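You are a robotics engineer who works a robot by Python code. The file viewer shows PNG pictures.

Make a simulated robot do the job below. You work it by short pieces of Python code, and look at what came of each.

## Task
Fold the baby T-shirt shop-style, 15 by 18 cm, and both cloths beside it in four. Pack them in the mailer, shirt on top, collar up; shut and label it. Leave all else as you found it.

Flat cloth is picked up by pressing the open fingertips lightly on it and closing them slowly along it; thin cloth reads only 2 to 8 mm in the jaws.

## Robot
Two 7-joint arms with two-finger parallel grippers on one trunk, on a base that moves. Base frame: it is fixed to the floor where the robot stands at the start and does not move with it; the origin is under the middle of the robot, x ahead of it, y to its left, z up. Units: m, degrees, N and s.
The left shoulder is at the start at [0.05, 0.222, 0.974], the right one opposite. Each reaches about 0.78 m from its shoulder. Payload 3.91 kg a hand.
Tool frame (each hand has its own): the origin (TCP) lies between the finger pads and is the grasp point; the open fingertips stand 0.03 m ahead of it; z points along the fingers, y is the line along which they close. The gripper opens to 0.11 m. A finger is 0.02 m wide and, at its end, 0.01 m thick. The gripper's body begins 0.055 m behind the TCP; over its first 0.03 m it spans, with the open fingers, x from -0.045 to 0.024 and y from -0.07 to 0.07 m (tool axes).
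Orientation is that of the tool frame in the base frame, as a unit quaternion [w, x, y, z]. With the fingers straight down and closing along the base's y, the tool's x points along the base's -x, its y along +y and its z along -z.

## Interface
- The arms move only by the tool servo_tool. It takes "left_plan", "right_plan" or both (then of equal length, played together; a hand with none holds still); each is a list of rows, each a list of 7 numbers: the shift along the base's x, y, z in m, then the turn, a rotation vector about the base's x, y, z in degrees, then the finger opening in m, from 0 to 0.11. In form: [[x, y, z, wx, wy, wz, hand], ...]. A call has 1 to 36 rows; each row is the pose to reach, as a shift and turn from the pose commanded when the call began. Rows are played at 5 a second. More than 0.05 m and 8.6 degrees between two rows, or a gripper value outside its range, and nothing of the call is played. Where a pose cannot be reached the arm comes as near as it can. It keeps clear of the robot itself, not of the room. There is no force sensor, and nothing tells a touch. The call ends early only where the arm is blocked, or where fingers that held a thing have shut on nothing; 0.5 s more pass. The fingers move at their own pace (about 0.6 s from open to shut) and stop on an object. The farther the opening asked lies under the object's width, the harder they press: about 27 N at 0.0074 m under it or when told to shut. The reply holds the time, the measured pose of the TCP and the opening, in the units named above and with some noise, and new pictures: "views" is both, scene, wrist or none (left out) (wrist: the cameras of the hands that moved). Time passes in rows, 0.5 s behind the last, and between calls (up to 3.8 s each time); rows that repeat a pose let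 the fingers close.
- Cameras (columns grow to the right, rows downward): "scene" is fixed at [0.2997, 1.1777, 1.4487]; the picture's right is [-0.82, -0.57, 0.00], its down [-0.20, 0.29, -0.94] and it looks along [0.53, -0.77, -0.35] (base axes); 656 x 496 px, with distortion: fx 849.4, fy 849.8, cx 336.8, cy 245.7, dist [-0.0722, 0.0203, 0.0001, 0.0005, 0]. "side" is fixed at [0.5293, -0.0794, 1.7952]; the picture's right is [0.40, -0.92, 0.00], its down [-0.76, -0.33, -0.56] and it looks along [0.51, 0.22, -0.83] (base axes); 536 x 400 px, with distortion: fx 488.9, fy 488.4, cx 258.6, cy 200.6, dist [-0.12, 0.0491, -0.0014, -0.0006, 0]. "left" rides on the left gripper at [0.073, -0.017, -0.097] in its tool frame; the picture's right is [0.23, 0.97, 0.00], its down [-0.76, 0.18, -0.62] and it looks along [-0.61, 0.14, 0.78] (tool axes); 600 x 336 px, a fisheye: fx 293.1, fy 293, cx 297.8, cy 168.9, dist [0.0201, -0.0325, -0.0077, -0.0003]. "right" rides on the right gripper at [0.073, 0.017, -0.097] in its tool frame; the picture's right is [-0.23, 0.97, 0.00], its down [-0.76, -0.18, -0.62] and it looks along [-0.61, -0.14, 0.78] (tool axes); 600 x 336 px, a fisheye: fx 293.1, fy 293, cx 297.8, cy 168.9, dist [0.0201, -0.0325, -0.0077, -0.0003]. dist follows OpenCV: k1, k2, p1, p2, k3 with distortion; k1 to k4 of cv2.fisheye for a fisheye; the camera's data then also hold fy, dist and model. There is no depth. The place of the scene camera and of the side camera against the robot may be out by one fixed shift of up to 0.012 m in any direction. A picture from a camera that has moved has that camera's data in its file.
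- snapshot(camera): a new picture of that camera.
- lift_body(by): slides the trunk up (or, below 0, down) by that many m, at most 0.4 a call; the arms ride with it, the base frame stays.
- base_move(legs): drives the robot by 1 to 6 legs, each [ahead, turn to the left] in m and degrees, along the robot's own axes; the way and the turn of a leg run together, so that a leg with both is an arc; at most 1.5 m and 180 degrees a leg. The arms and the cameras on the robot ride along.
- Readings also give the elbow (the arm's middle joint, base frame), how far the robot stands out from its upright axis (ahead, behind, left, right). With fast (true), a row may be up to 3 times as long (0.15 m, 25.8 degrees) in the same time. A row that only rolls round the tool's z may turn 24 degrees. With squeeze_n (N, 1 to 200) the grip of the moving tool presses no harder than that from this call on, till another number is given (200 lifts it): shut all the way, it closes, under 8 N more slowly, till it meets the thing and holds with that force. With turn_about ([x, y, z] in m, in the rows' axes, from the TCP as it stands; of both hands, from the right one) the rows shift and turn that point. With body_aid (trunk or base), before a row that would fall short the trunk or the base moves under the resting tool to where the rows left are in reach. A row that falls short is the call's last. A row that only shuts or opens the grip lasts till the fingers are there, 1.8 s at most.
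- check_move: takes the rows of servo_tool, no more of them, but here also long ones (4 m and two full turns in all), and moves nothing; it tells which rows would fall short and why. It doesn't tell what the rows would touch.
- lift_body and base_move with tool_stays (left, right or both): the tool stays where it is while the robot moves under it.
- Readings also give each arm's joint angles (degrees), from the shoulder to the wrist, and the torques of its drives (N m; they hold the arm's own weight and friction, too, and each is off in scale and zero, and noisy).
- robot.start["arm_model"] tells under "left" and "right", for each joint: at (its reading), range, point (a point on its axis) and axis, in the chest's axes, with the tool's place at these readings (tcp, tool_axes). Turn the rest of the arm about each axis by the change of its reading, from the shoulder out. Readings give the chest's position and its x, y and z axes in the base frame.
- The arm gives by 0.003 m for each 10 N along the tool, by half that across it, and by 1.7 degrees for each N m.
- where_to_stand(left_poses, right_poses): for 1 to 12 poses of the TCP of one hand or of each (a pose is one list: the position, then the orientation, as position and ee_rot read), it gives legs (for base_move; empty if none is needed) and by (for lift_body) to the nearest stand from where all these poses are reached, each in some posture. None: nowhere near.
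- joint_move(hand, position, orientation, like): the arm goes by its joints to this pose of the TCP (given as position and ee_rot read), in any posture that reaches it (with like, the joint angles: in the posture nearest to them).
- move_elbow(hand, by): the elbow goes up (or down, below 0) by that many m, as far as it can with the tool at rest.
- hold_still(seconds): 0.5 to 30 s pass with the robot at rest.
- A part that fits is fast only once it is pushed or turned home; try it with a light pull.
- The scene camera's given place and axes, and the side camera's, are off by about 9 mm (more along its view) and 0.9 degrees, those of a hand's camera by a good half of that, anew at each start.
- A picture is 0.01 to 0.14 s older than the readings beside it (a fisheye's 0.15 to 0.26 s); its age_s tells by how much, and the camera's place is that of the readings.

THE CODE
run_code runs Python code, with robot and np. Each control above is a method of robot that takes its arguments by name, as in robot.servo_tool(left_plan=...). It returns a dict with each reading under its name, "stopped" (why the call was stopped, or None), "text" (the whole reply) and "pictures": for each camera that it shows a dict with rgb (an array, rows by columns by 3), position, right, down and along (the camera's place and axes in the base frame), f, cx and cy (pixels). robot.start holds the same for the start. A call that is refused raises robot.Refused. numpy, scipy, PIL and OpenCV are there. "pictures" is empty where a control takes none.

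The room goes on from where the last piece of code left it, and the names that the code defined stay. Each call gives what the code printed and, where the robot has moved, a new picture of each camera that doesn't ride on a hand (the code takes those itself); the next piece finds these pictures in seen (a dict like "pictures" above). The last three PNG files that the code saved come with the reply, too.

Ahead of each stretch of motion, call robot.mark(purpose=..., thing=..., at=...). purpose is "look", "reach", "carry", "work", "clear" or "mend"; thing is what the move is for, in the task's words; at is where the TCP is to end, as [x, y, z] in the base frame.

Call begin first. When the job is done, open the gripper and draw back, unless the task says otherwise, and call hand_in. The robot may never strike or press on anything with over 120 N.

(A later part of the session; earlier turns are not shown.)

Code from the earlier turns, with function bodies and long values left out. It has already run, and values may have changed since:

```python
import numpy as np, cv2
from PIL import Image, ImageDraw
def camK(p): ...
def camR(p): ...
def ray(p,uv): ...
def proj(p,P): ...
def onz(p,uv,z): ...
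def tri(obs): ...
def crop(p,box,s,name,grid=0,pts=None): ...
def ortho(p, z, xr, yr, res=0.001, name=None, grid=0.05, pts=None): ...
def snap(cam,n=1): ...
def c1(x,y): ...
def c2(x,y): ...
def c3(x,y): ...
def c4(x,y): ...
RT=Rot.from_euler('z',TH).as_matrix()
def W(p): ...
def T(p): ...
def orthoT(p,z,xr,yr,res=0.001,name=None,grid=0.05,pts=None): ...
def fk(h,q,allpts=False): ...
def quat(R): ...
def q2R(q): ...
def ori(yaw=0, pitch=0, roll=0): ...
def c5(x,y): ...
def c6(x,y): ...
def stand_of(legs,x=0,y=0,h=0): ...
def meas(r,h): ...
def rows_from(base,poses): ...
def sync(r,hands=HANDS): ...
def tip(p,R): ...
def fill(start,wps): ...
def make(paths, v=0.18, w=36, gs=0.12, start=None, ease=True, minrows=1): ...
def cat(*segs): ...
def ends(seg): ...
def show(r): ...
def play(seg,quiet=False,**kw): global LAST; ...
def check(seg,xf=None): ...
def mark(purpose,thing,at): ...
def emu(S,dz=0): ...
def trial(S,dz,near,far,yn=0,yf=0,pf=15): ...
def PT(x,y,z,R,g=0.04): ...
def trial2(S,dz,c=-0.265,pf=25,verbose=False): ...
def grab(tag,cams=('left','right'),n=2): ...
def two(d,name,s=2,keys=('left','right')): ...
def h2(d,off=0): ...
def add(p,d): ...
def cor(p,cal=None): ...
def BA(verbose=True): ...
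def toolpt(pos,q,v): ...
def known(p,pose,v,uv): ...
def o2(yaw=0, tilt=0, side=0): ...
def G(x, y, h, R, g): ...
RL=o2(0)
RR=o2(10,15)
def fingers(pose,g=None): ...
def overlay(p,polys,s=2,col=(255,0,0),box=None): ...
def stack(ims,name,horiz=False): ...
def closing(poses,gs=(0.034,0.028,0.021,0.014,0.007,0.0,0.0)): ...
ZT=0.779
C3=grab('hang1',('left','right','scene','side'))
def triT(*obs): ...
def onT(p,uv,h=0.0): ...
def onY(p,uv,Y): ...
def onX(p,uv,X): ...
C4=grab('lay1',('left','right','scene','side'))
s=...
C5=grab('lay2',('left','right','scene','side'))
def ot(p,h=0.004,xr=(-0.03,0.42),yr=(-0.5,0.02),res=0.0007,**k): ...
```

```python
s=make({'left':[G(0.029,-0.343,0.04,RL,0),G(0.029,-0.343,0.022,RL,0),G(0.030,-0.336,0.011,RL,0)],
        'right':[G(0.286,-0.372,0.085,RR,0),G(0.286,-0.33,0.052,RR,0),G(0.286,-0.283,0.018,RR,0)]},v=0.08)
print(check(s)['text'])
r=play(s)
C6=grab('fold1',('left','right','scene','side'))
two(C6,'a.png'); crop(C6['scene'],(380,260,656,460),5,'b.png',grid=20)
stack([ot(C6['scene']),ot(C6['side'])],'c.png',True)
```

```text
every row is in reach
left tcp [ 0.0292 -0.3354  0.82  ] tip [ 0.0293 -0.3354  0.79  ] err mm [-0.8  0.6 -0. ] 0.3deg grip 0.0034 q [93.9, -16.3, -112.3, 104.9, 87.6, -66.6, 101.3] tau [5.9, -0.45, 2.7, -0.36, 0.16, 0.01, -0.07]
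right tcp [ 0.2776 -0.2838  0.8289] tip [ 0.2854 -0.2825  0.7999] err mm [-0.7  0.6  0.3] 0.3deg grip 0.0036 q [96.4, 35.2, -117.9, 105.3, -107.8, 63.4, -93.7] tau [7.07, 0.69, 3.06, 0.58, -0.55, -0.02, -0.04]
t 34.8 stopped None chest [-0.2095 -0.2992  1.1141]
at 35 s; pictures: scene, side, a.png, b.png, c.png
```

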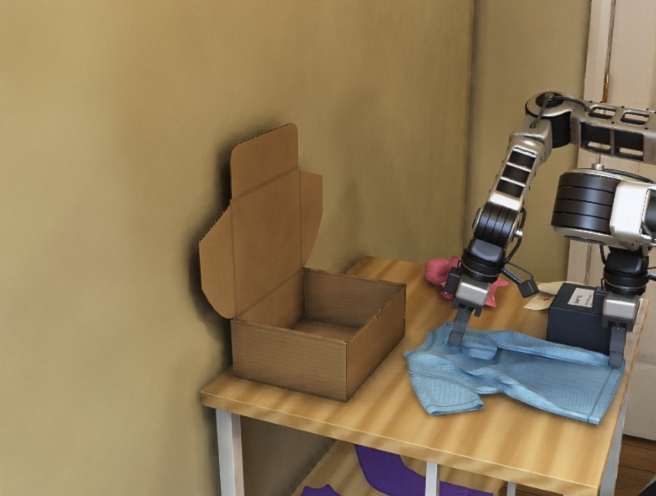

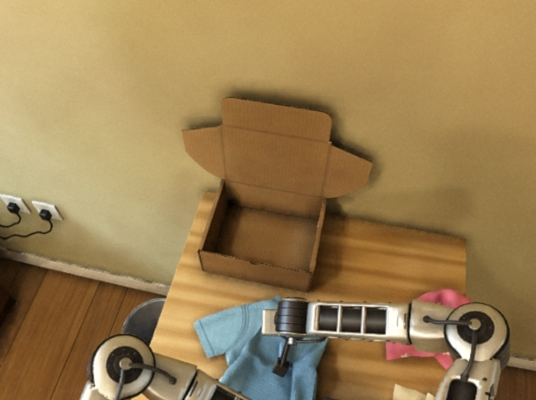

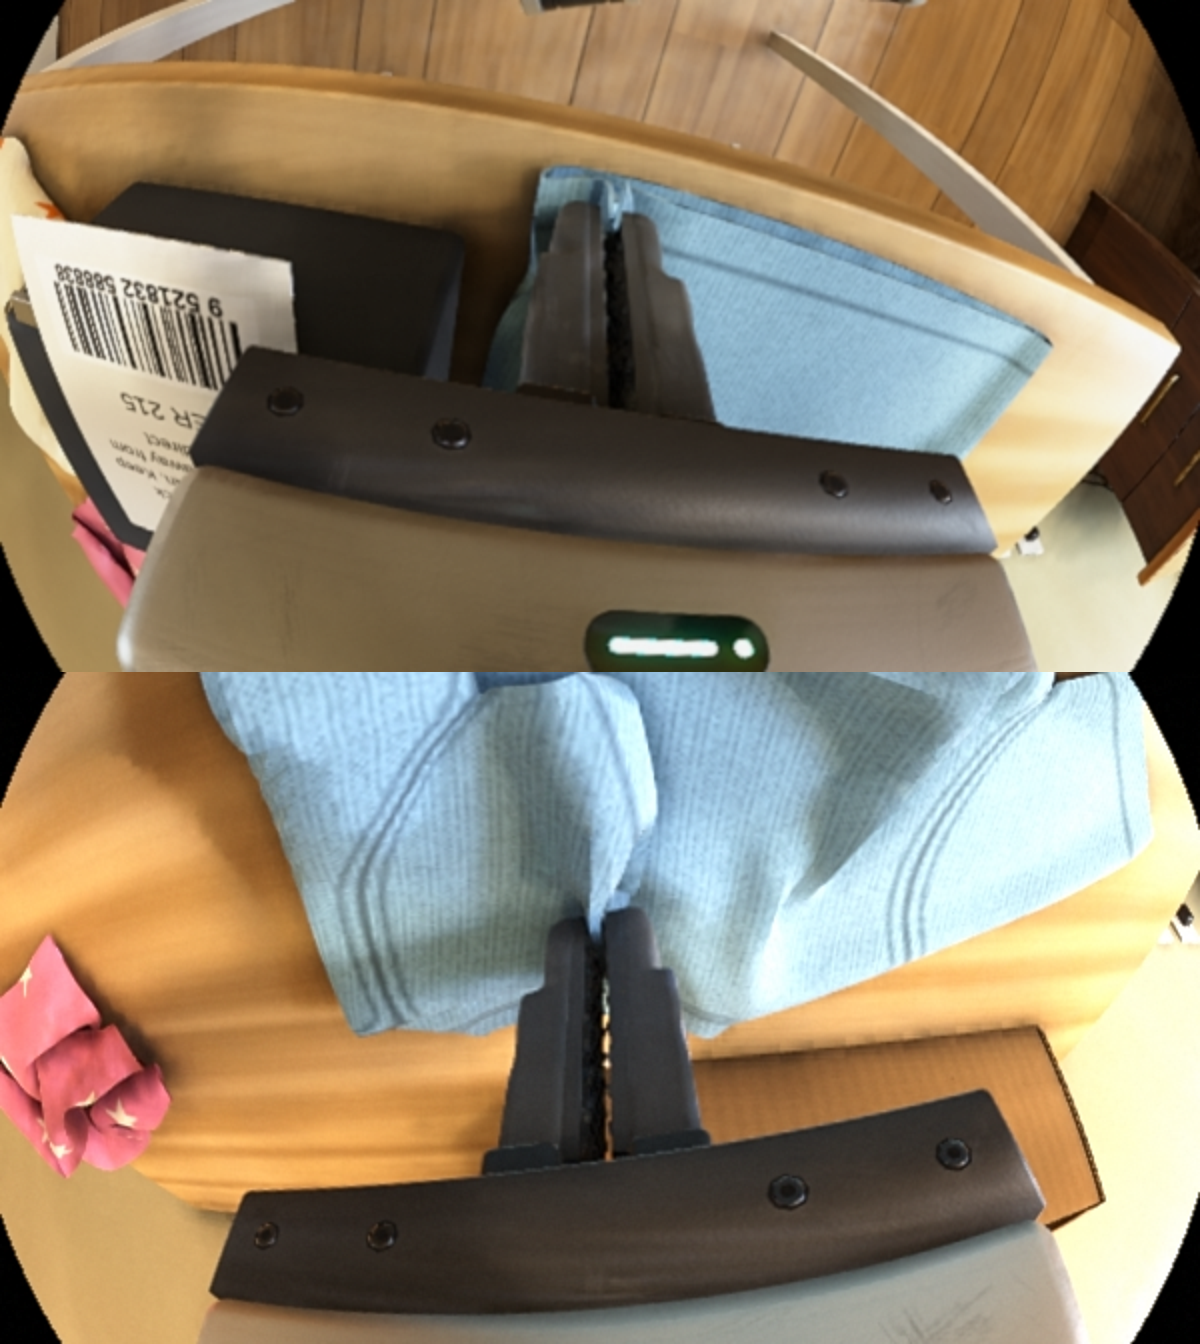

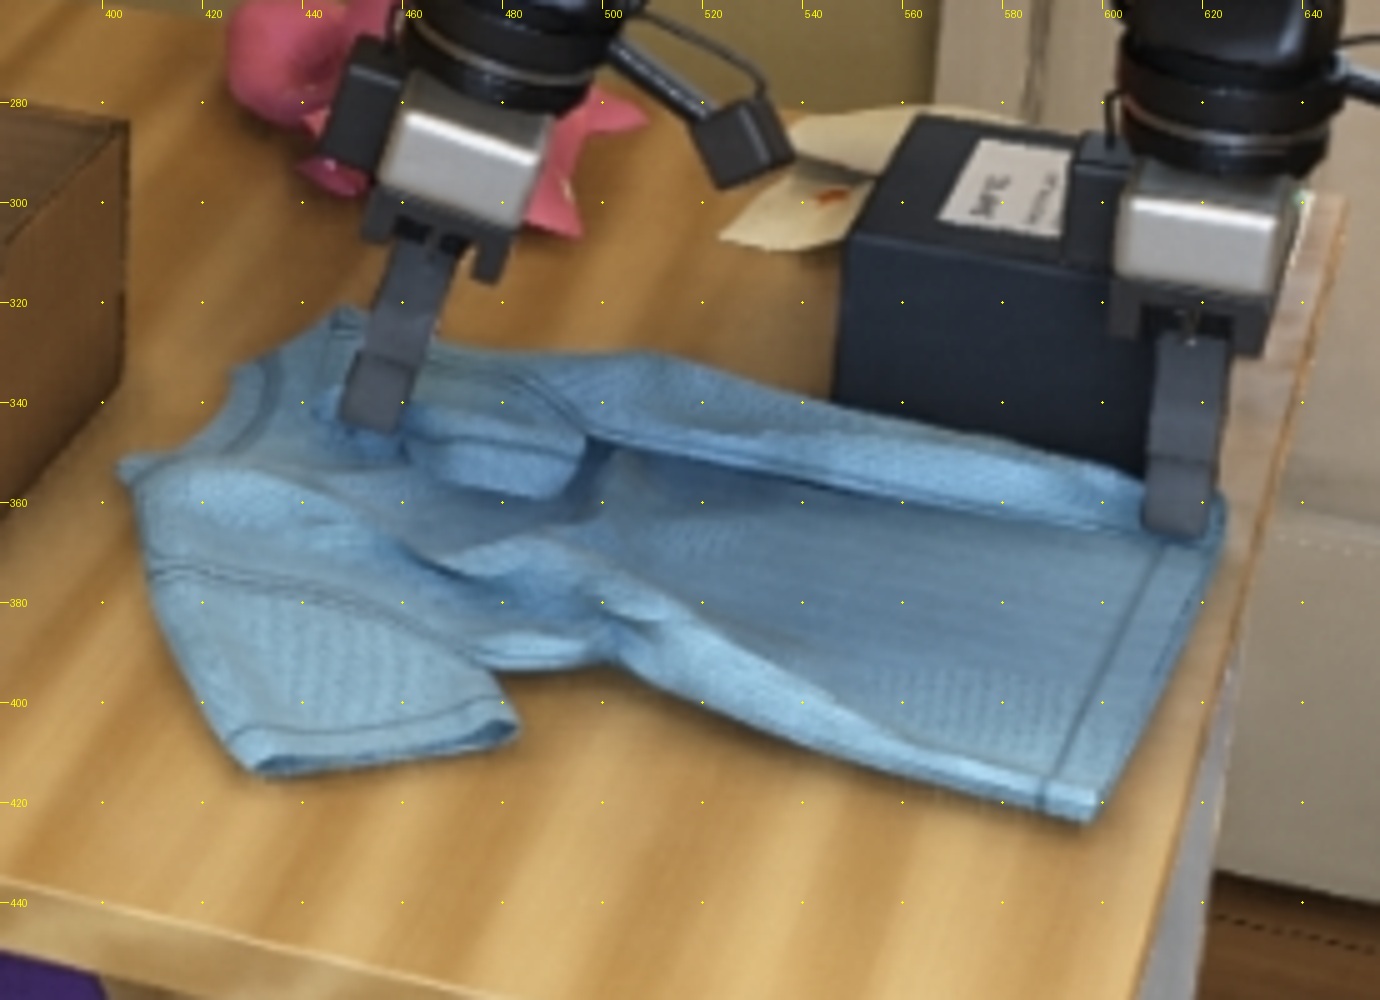

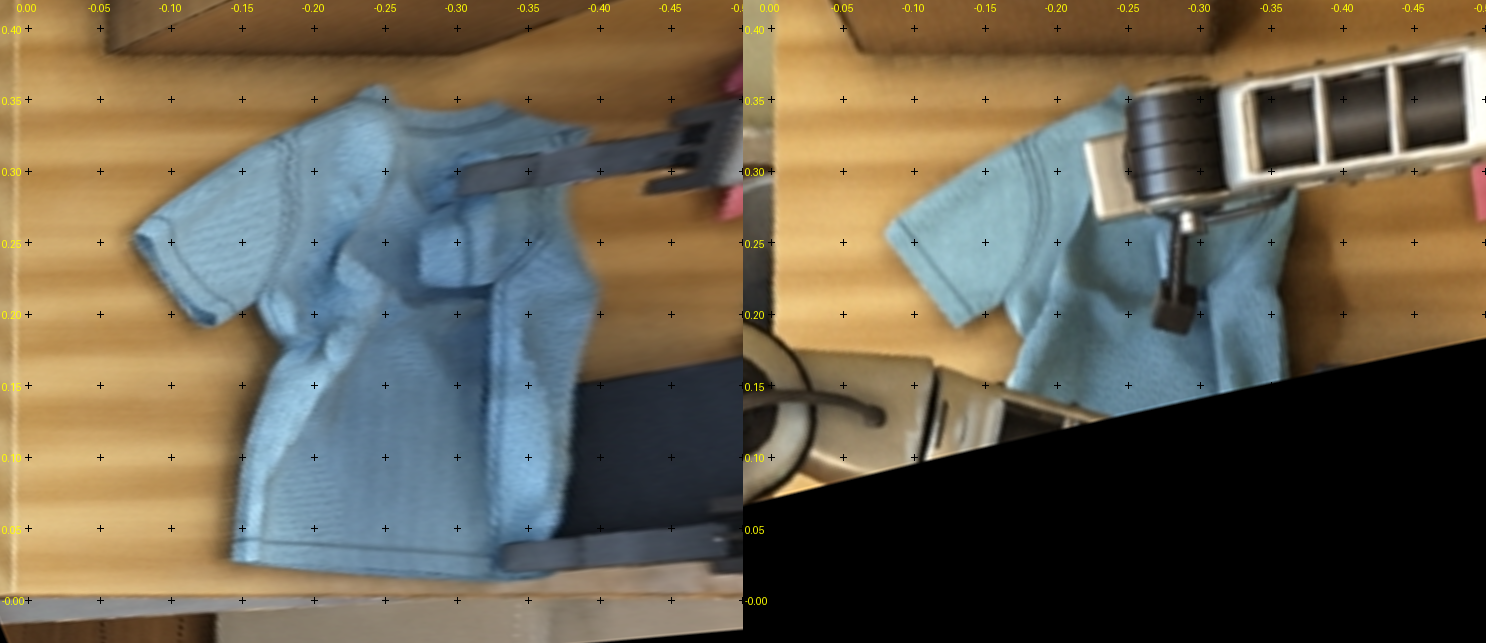

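```python
stack([ot(C6['right'],0.012,(0.17,0.40),(-0.42,-0.05),0.0004,grid=0.025),ot(C6['left'],0.008,(-0.02,0.12),(-0.42,-0.05),0.0004,grid=0.025)],'a.png')
```

```text
at 35 s; pictures: a.png
```

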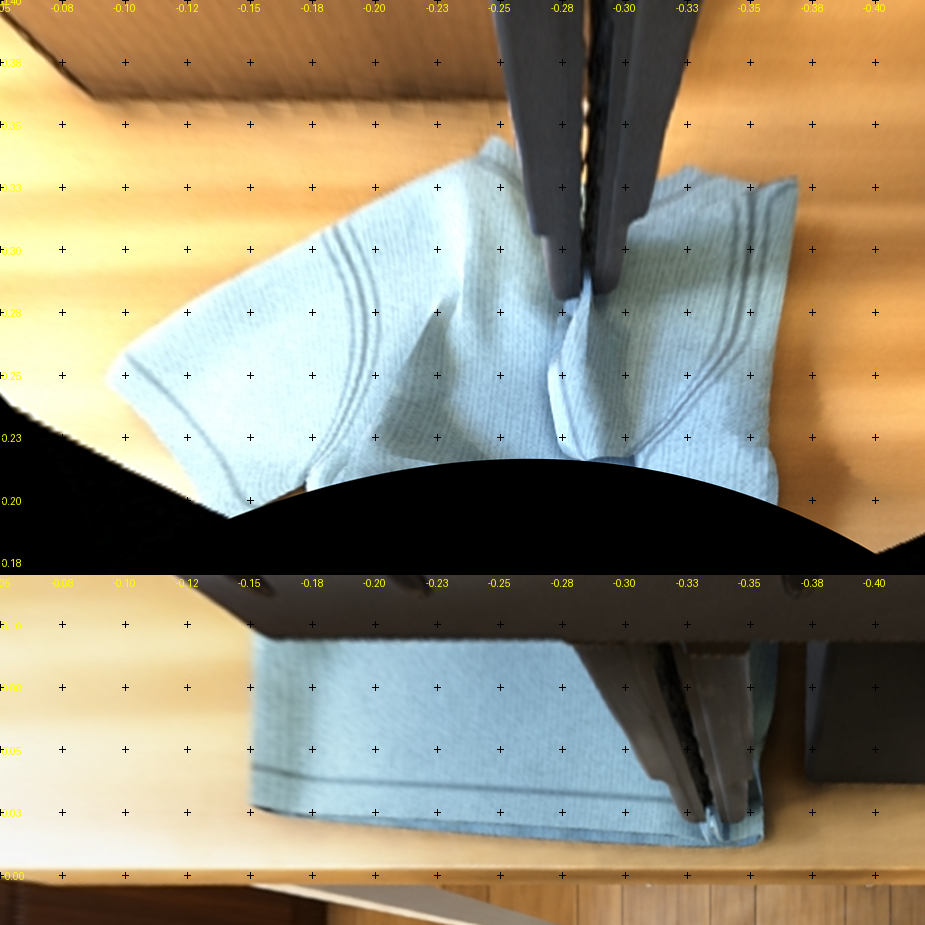

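```python
mark('clear','baby T-shirt',G(0.035,-0.25,0.05,RL,0.04)[0])
s1=make({'left':[G(0.030,-0.329,0.010,RL,0.0),G(0.030,-0.303,0.011,RL,0.042),G(0.032,-0.285,0.03,RL,0.042),G(0.036,-0.24,0.06,RL,0.036)],
        'right':[G(0.288,-0.270,0.016,RR,0.0),G(0.285,-0.246,0.018,RR,0.046),G(0.28,-0.228,0.045,RR,0.046),G(0.272,-0.185,0.07,RR,0.04)]},v=[0.04,0.04,0.08,0.12],gs=0.07)
s2=make({'left':[G(0.042,-0.165,0.045,RL,0.03)],'right':[G(0.262,-0.11,0.045,o2(12,8),0.034)]},v=0.14,start=ends(s1))
print(check(cat(s1,s2))['text'])
s=make({'left':[G(0.030,-0.329,0.010,RL,0.0),G(0.030,-0.303,0.011,RL,0.042),G(0.032,-0.285,0.03,RL,0.042),G(0.036,-0.24,0.06,RL,0.036),G(0.042,-0.165,0.045,RL,0.03)],
        'right':[G(0.288,-0.270,0.016,RR,0.0),G(0.285,-0.246,0.018,RR,0.046),G(0.28,-0.228,0.045,RR,0.046),G(0.272,-0.185,0.07,RR,0.04),G(0.262,-0.11,0.045,o2(12,8),0.034)]},v=[0.04,0.04,0.08,0.12,0.14],gs=0.07)
r=play(s)
C7=grab('pre2',('left','right','scene','side'))
two(C7,'a.png'); crop(C7['scene'],(380,260,656,460),5,'b.png',grid=20)
stack([ot(C7['right'],0.006,(0.17,0.40),(-0.42,-0.05),0.0004,grid=0.025),ot(C7['left'],0.006,(-0.02,0.19),(-0.42,-0.05),0.0004,grid=0.025)],'c.png')
```

```text
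every row is in reach
left tcp [ 0.0412 -0.1647  0.8542] tip [ 0.0411 -0.1648  0.8242] err mm [-0.8  0.3  0.2] 0.3deg grip 0.0311 q [101.1, 18.9, -115.3, 126.1, 85.9, -66.1, 85.9] tau [7.55, -0.58, 2.51, -0.33, 0.26, -0.11, -0.03]
right tcp [ 0.2575 -0.1102  0.8556] tip [ 0.2616 -0.1093  0.8259] err mm [-0.4  0.7  0.5] 0.2deg grip 0.0343 q [91.7, 4.2, -106.8, 72.2, -91.4, 72.7, -102.9] tau [8.2, 1.35, 2.66, 0.22, -0.32, 0.08, -0.07]
t 38.1 stopped None chest [-0.2092 -0.2995  1.1138]
at 38 s; pictures: scene, side, a.png, b.png, c.png
```

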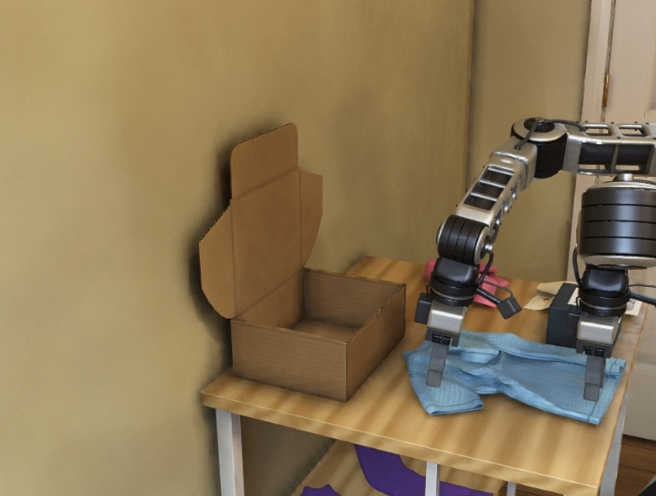

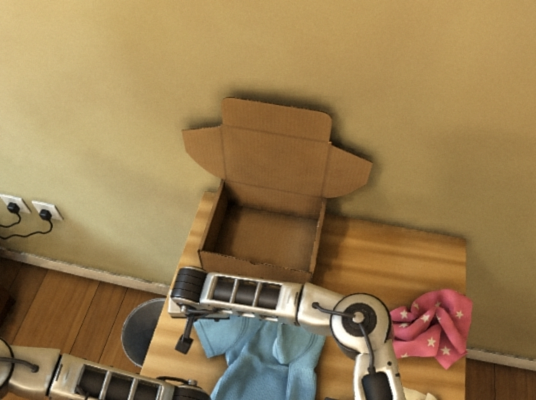

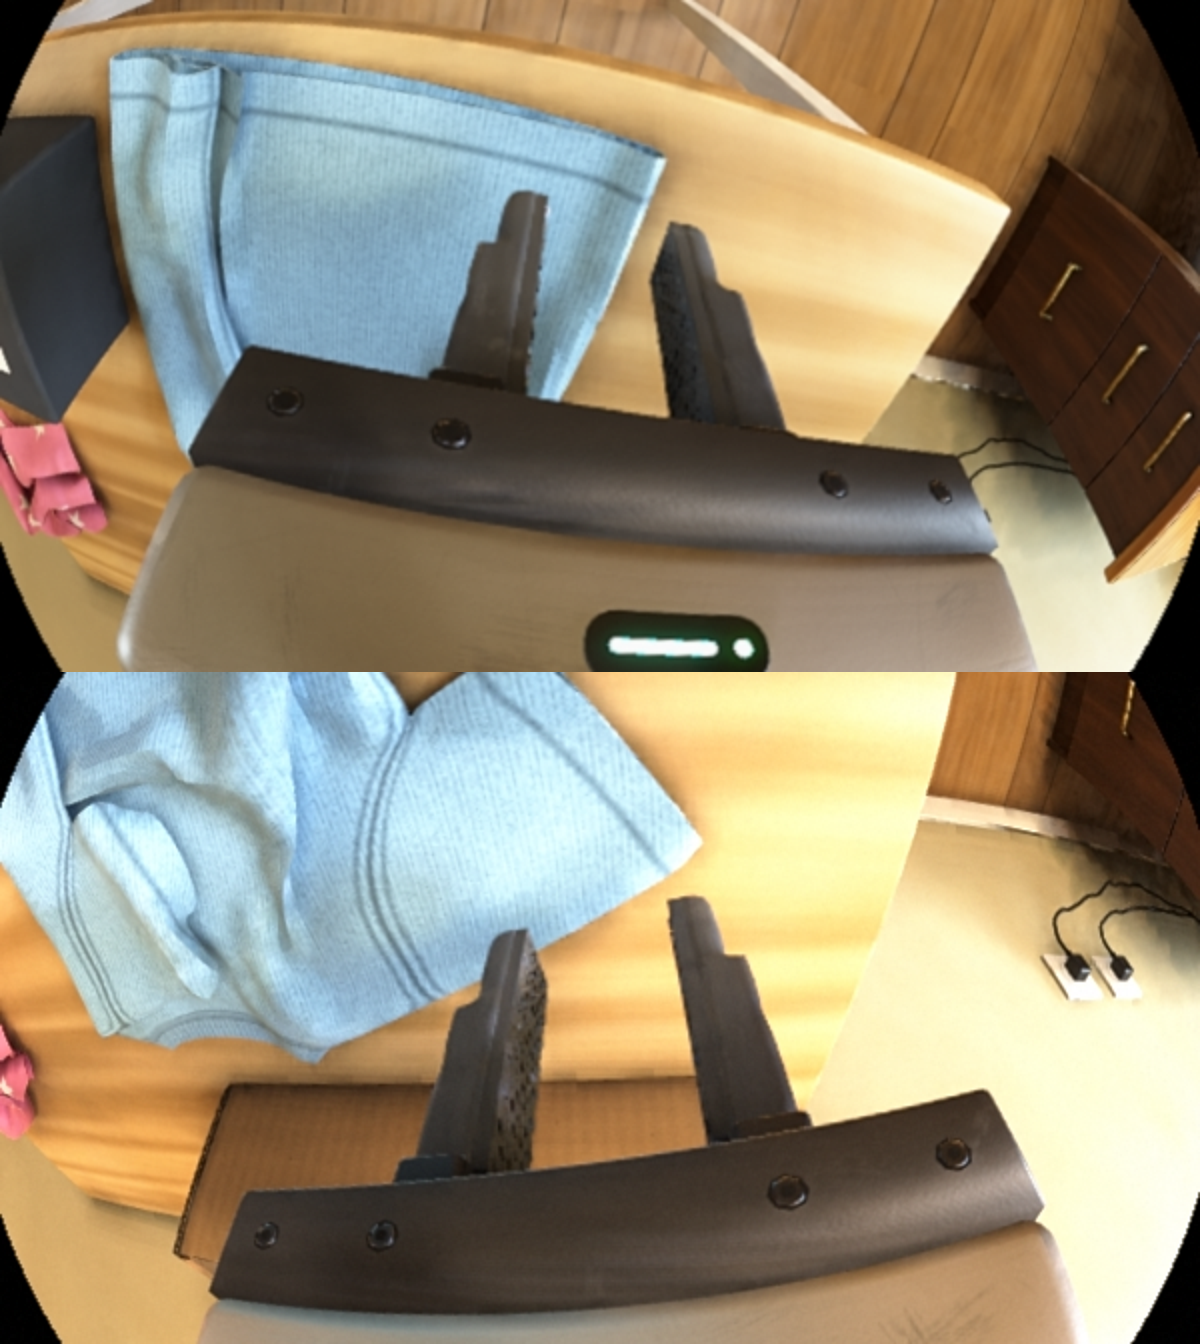

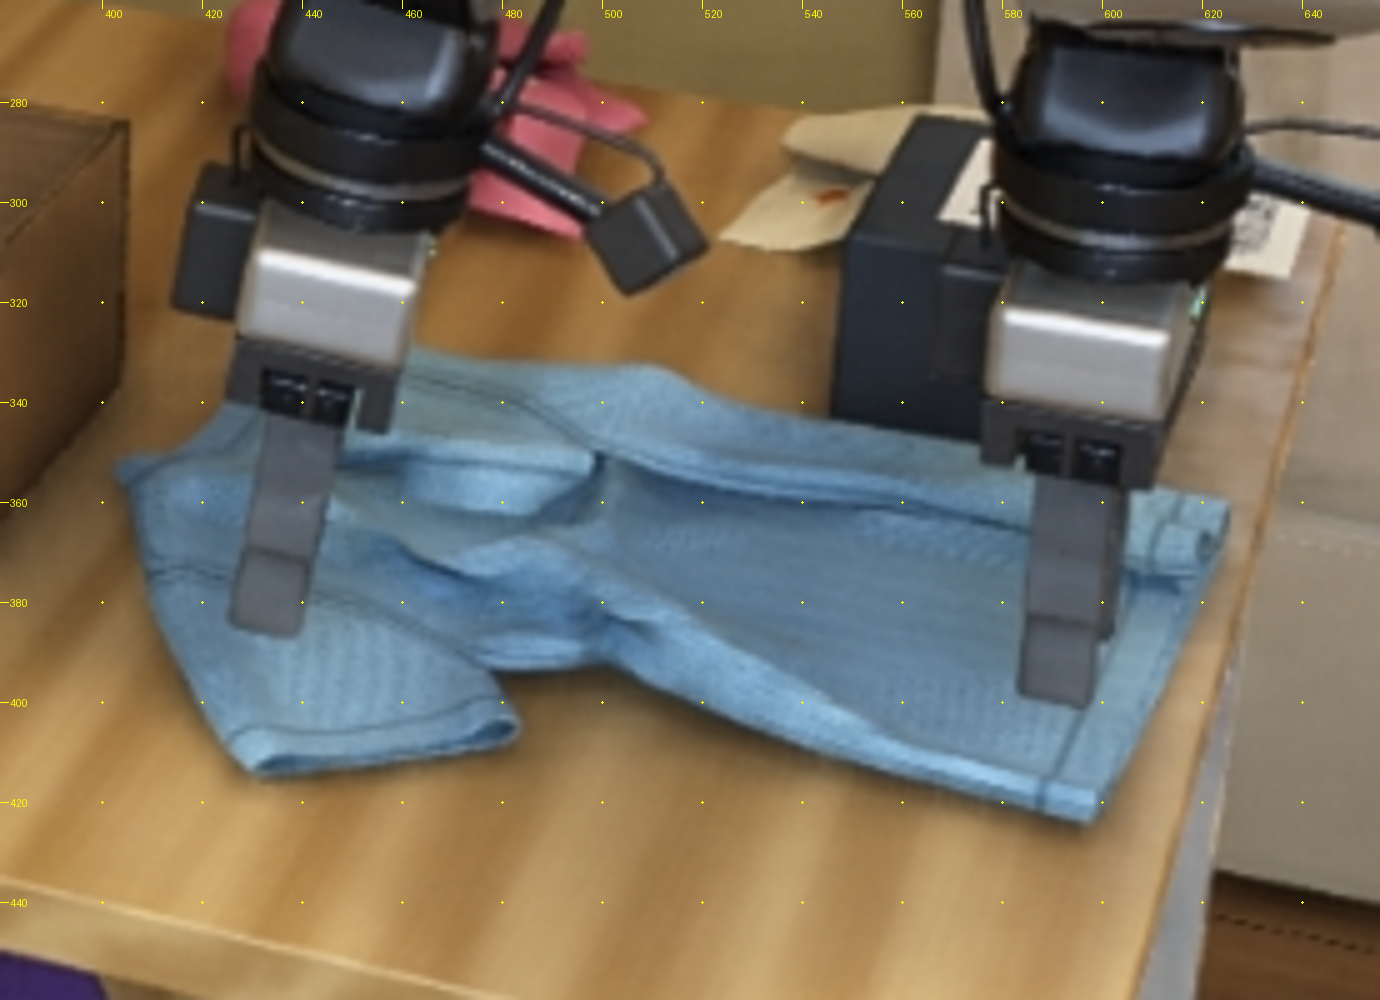

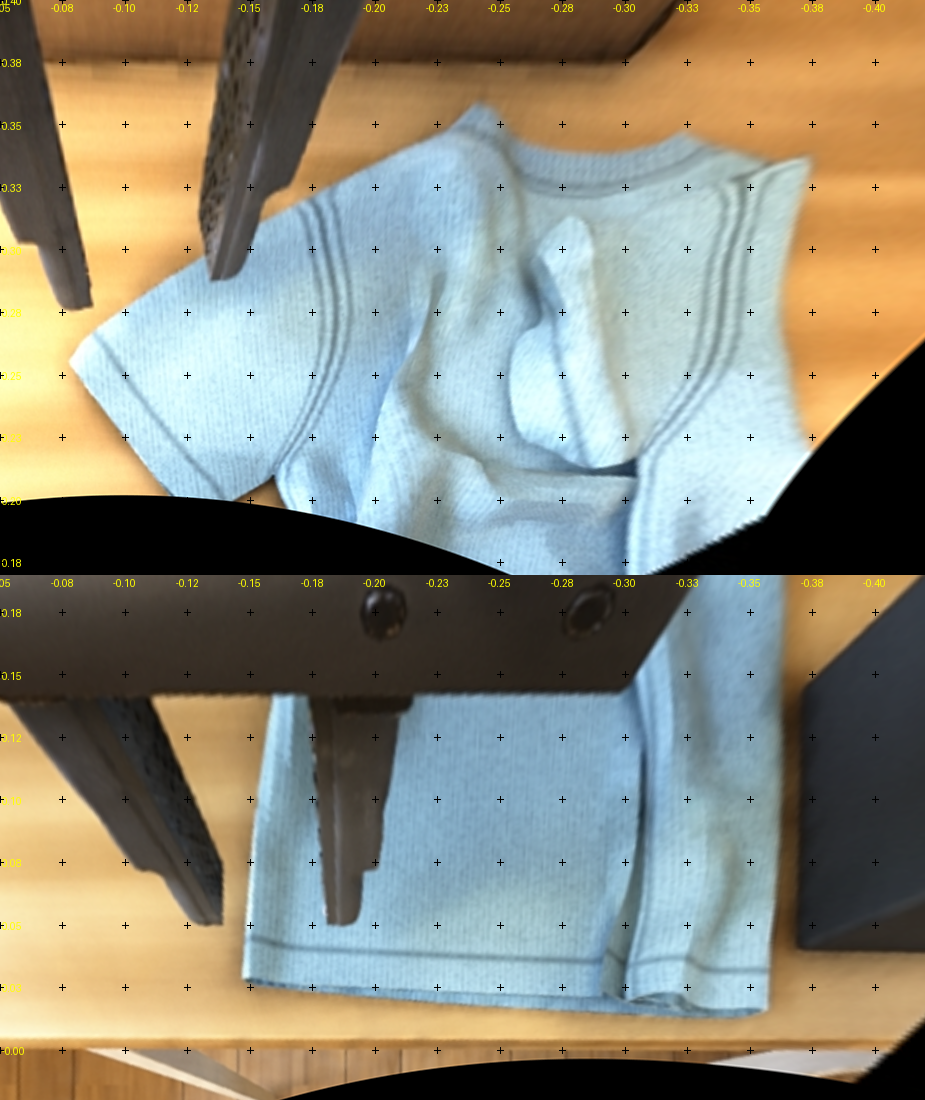

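```python
def pinch(pose,still=0,n=7,gend=0.0,gheld=0.004):
    # closing rows; still=+1/-1 keeps the finger on the tool's +y/-y side in its place
    p,R,g=pose; out=[]
    for gg in list(np.linspace(g,0.008,n)[1:])+[gend,gend]:
        out.append((p+R[:,1]*still*(g-max(gg,gheld))/2,R,float(gg)))
    return out
RR2=o2(10,8)
gl=G(0.042,-0.166,0.003,RL,0.029); gr=G(0.262,-0.104,0.002,RR2,0.031)
mark('reach','baby T-shirt',gl[0])
s1=make({'left':[gl],'right':[gr]},v=0.07)
s2={'left':pinch(gl,-1,6),'right':pinch(gr,-1,6)}
r=play(s1); mark('work','baby T-shirt',G(0.03,-0.23,0.01,RL,0)[0]); r=play(s2)
```

```text
left tcp [ 0.0419 -0.1664  0.8135] tip [ 0.0418 -0.1667  0.7835] err mm [-0.1 -0.4  1.5] 0.5deg grip 0.0282 q [96.8, 16.5, -120.0, 123.1, 79.8, -62.7, 87.5] tau [6.41, -0.31, 1.2, 0.05, 0.12, -0.05, -0.09]
right tcp [ 0.2579 -0.1041  0.8136] tip [ 0.2621 -0.1034  0.7839] err mm [0.  0.6 1.5] 0.3deg grip 0.0315 q [87.1, 1.4, -108.8, 67.0, -93.5, 69.6, -102.2] tau [7.84, 0.53, 2.33, 0.62, -0.27, -0.01, -0.03]
t 39.7 stopped None chest [-0.2096 -0.2995  1.1128]
left tcp [ 0.0422 -0.1783  0.8135] tip [ 0.0422 -0.1784  0.7835] err mm [0.2 0.2 1.5] 0.3deg grip 0.0032 q [96.2, 14.1, -119.1, 122.2, 80.0, -63.4, 89.1] tau [5.68, -1.13, 1.51, -0.01, 0.24, 0.17, -0.09]
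right tcp [ 0.2591 -0.1175  0.8137] tip [ 0.2633 -0.1165  0.784 ] err mm [-1.1  0.6  1.6] 0.5deg grip 0.0024 q [87.7, 4.5, -109.1, 71.1, -94.3, 68.8, -100.9] tau [7.75, 0.99, 2.4, 0.31, -0.26, 0.27, -0.07]
t 41.3 stopped None chest [-0.2095 -0.2993  1.1127]
at 41 s; pictures: scene, side
```

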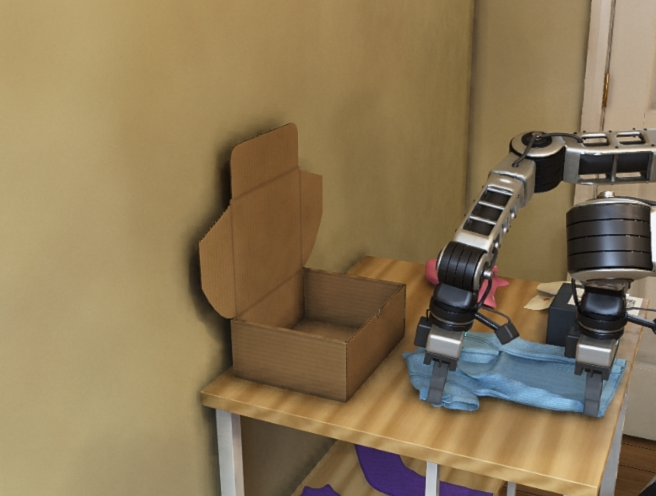

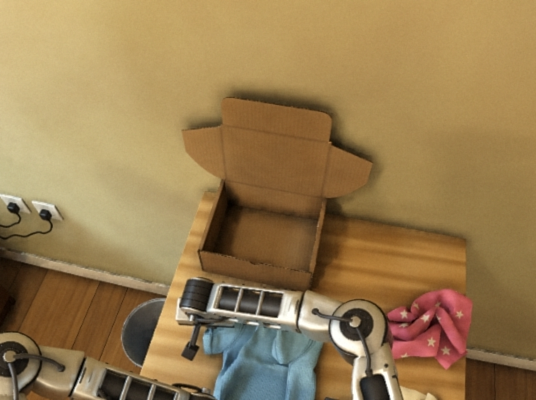

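```python
C8=grab('pinch2',('left','right'))
stack([overlay(C8['left'],[],3,box=(60,0,520,220)),overlay(C8['right'],[],3,box=(0,0,460,220))],'a.png')
```

```text
at 41 s; pictures: a.png
```

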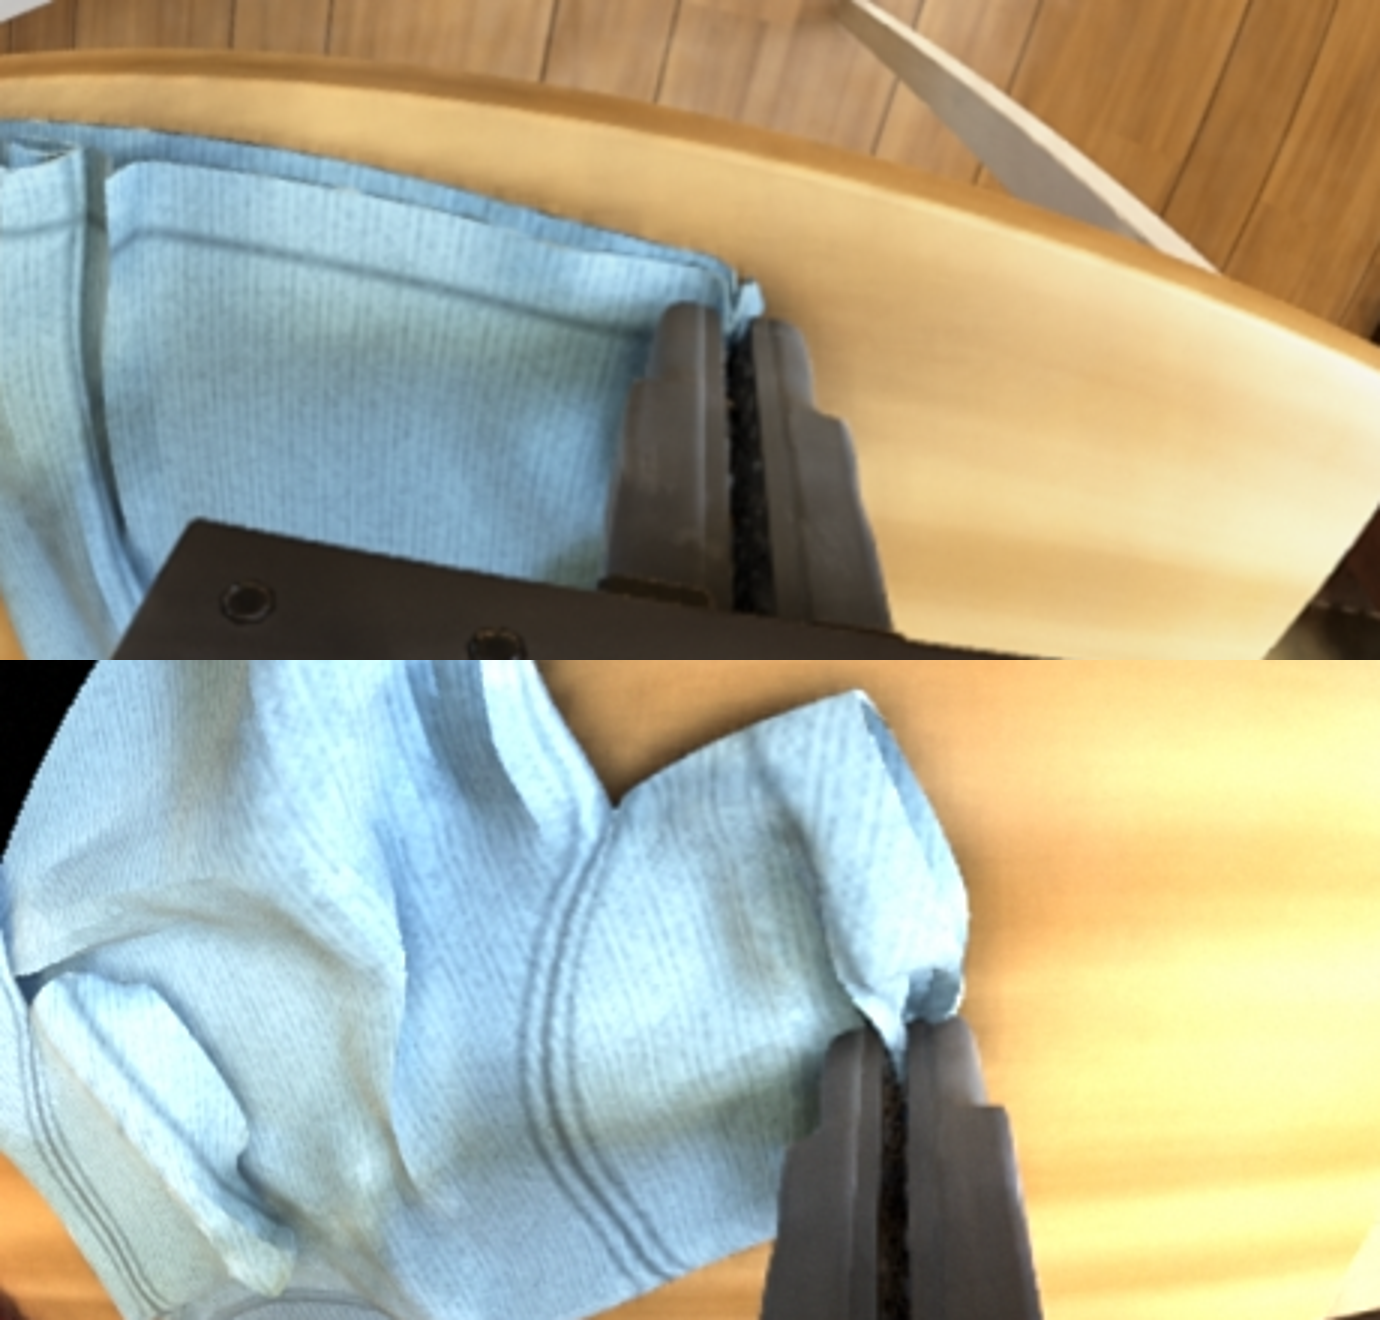

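```python
s=make({'left':[G(0.035,-0.178,0.018,RL,0),G(0.031,-0.188,0.042,RL,0)],
        'right':[G(0.277,-0.121,0.04,RR2,0),G(0.287,-0.160,0.10,o2(8,8),0)]},v=0.08)
print(check(s)['text'])
r=play(s)
C9=grab('arc2',('left','right','scene','side'))
two(C9,'a.png'); crop(C9['scene'],(380,260,656,460),5,'b.png',grid=20)
stack([ot(C9['right'],0.006,(0.17,0.40),(-0.42,-0.05),0.0004,grid=0.025),ot(C9['left'],0.006,(-0.02,0.19),(-0.42,-0.05),0.0004,grid=0.025)],'c.png')
```

```text
every row is in reach
left tcp [ 0.031  -0.1873  0.8514] tip [ 0.031  -0.1875  0.8214] err mm [0.  0.7 0.4] 0.3deg grip 0.0032 q [100.1, 14.2, -114.3, 126.2, 85.1, -66.5, 91.1] tau [6.81, -0.54, 2.43, -0.27, 0.32, 0.0, -0.13]
right tcp [ 0.2821 -0.1601  0.9101] tip [ 0.2862 -0.1595  0.8804] err mm [-0.8  0.5  0. ] 0.1deg grip 0.0024 q [98.4, 14.1, -105.2, 80.1, -87.4, 76.7, -102.7] tau [9.05, 1.16, 3.14, -0.43, -0.47, 0.09, 0.0]
t 43.5 stopped None chest [-0.2091 -0.2994  1.1138]
at 44 s; pictures: scene, side, a.png, b.png, c.png
```

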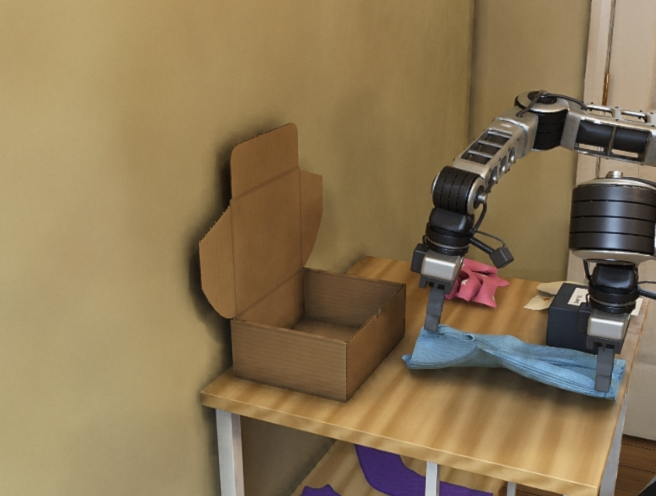

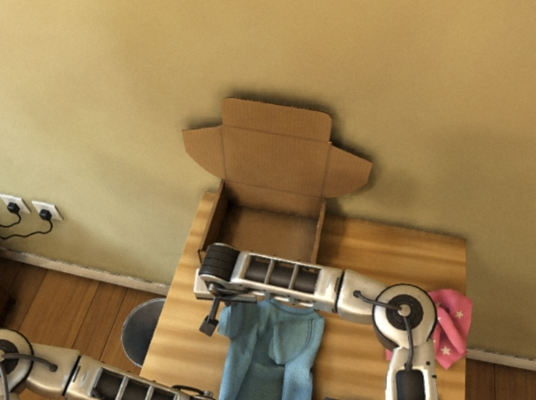

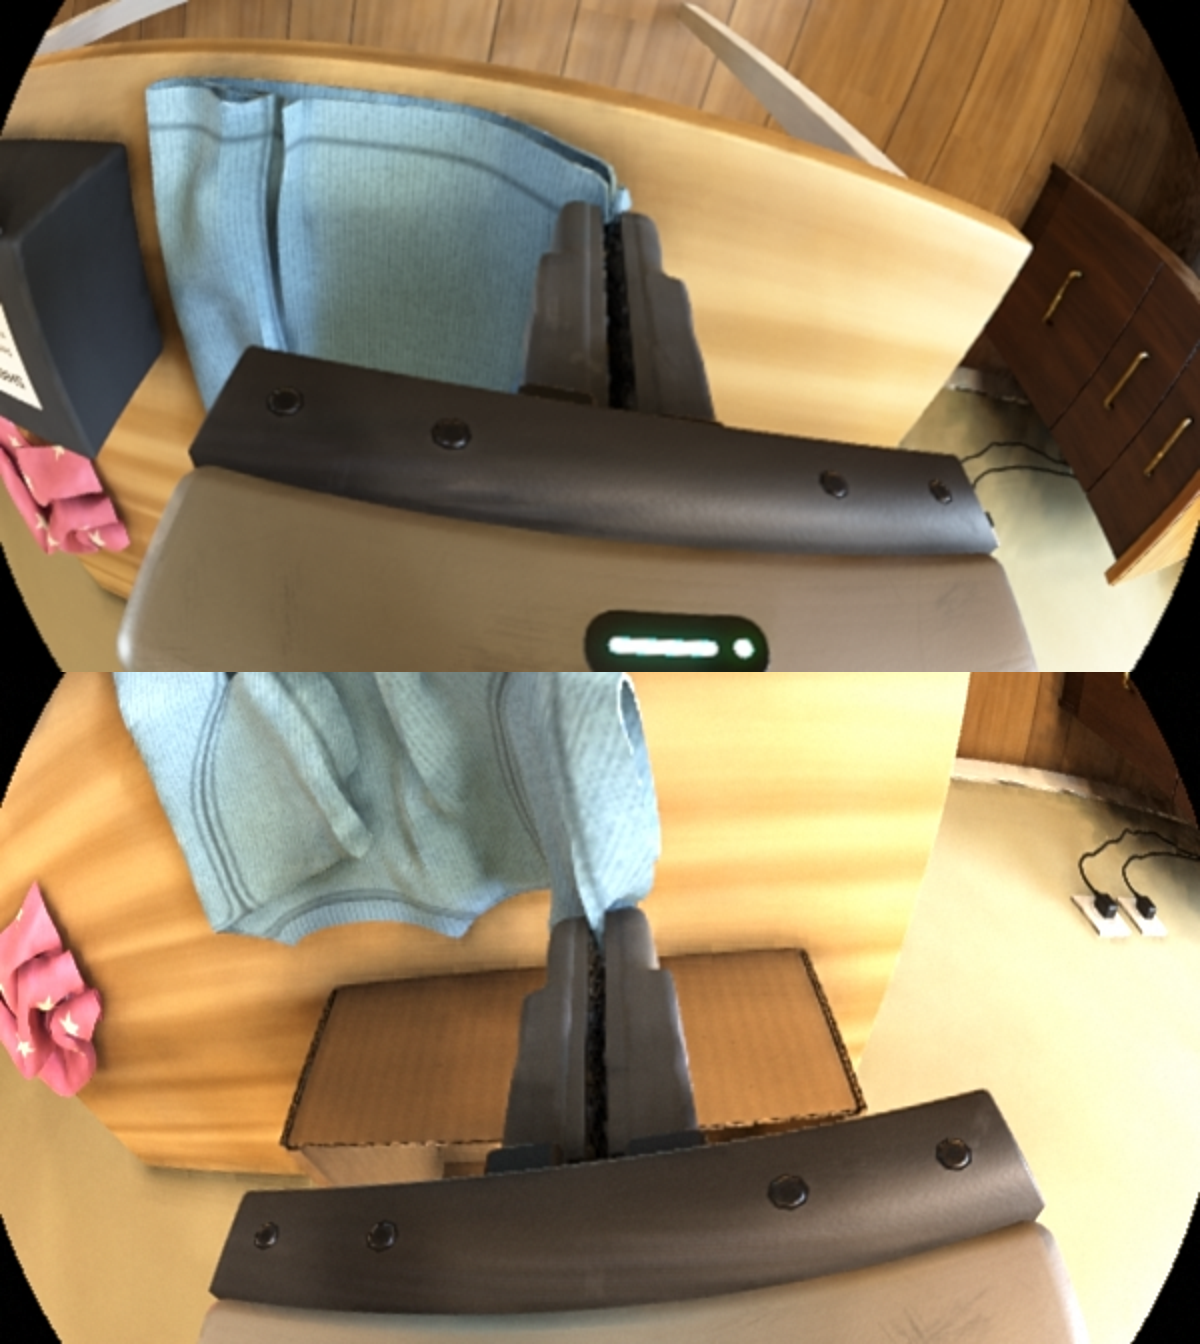

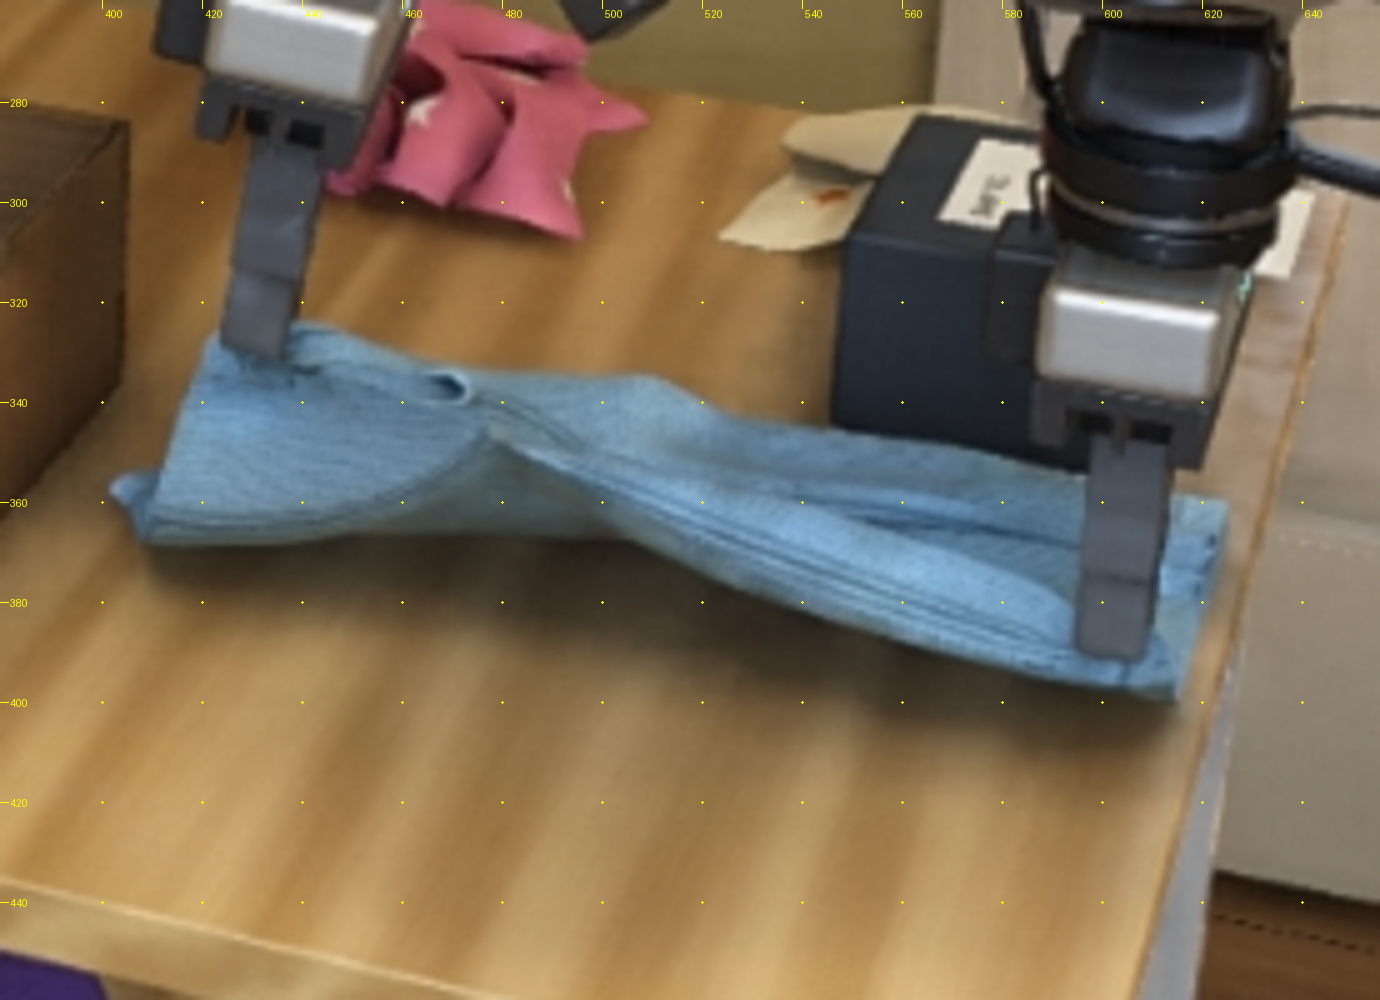

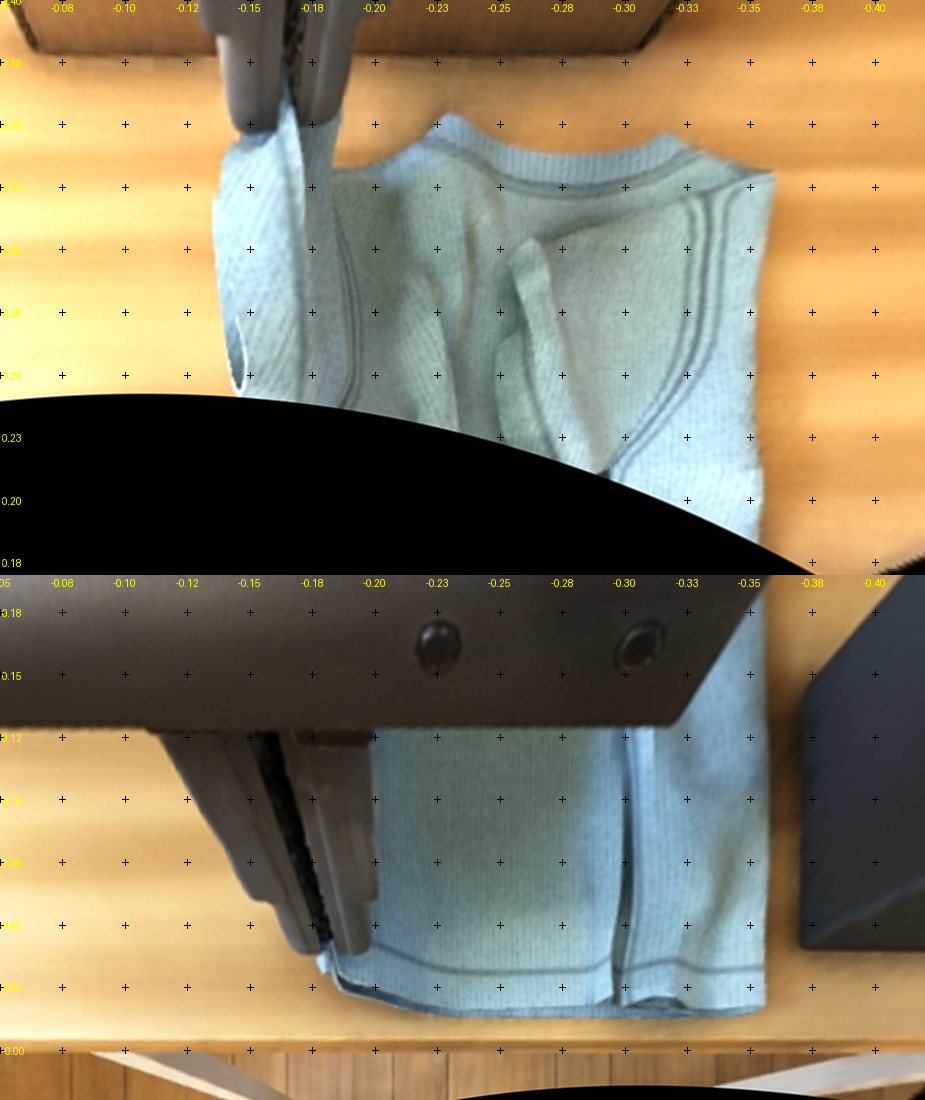

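```python
s=make({'left':[G(0.031,-0.205,0.038,RL,0),G(0.031,-0.222,0.026,RL,0),G(0.031,-0.228,0.011,RL,0)],
        'right':[G(0.287,-0.215,0.095,o2(5,8),0),G(0.286,-0.268,0.062,o2(0,8),0),G(0.285,-0.296,0.024,o2(-5,8),0)]},v=0.08)
print(check(s)['text'])
r=play(s)
C10=grab('fold2',('left','right','scene','side'))
two(C10,'a.png'); crop(C10['scene'],(380,260,656,460),5,'b.png',grid=20)
stack([ot(C10['right'],0.01,(0.17,0.40),(-0.42,-0.1),0.0004,grid=0.025),ot(C10['left'],0.008,(-0.02,0.19),(-0.42,-0.1),0.0004,grid=0.025)],'c1.png')
stack([Image.open('c1.png'),ot(C10['scene'],0.004,(-0.02,0.42),(-0.42,-0.1),0.0004,grid=0.025)],'c.png',True)
import os; os.remove('c1.png')
```

```text
every row is in reach
left tcp [ 0.0308 -0.2275  0.8201] tip [ 0.0307 -0.2276  0.7901] err mm [-0.2  0.5  0.1] 0.3deg grip 0.0032 q [95.5, 4.7, -116.1, 120.2, 81.6, -64.9, 96.4] tau [6.71, -0.26, 2.64, -0.23, 0.4, 0.02, -0.18]
right tcp [ 0.2807 -0.2958  0.8344] tip [ 0.2849 -0.2962  0.8047] err mm [-0.2 -0.2  0.3] 0.3deg grip 0.0024 q [94.7, 36.2, -113.7, 100.7, -98.7, 68.8, -88.6] tau [7.61, 1.06, 3.2, 0.85, -0.44, 0.16, -0.01]
t 46.4 stopped None chest [-0.2092 -0.2993  1.1142]
at 47 s; pictures: scene, side, a.png, b.png, c.png
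```

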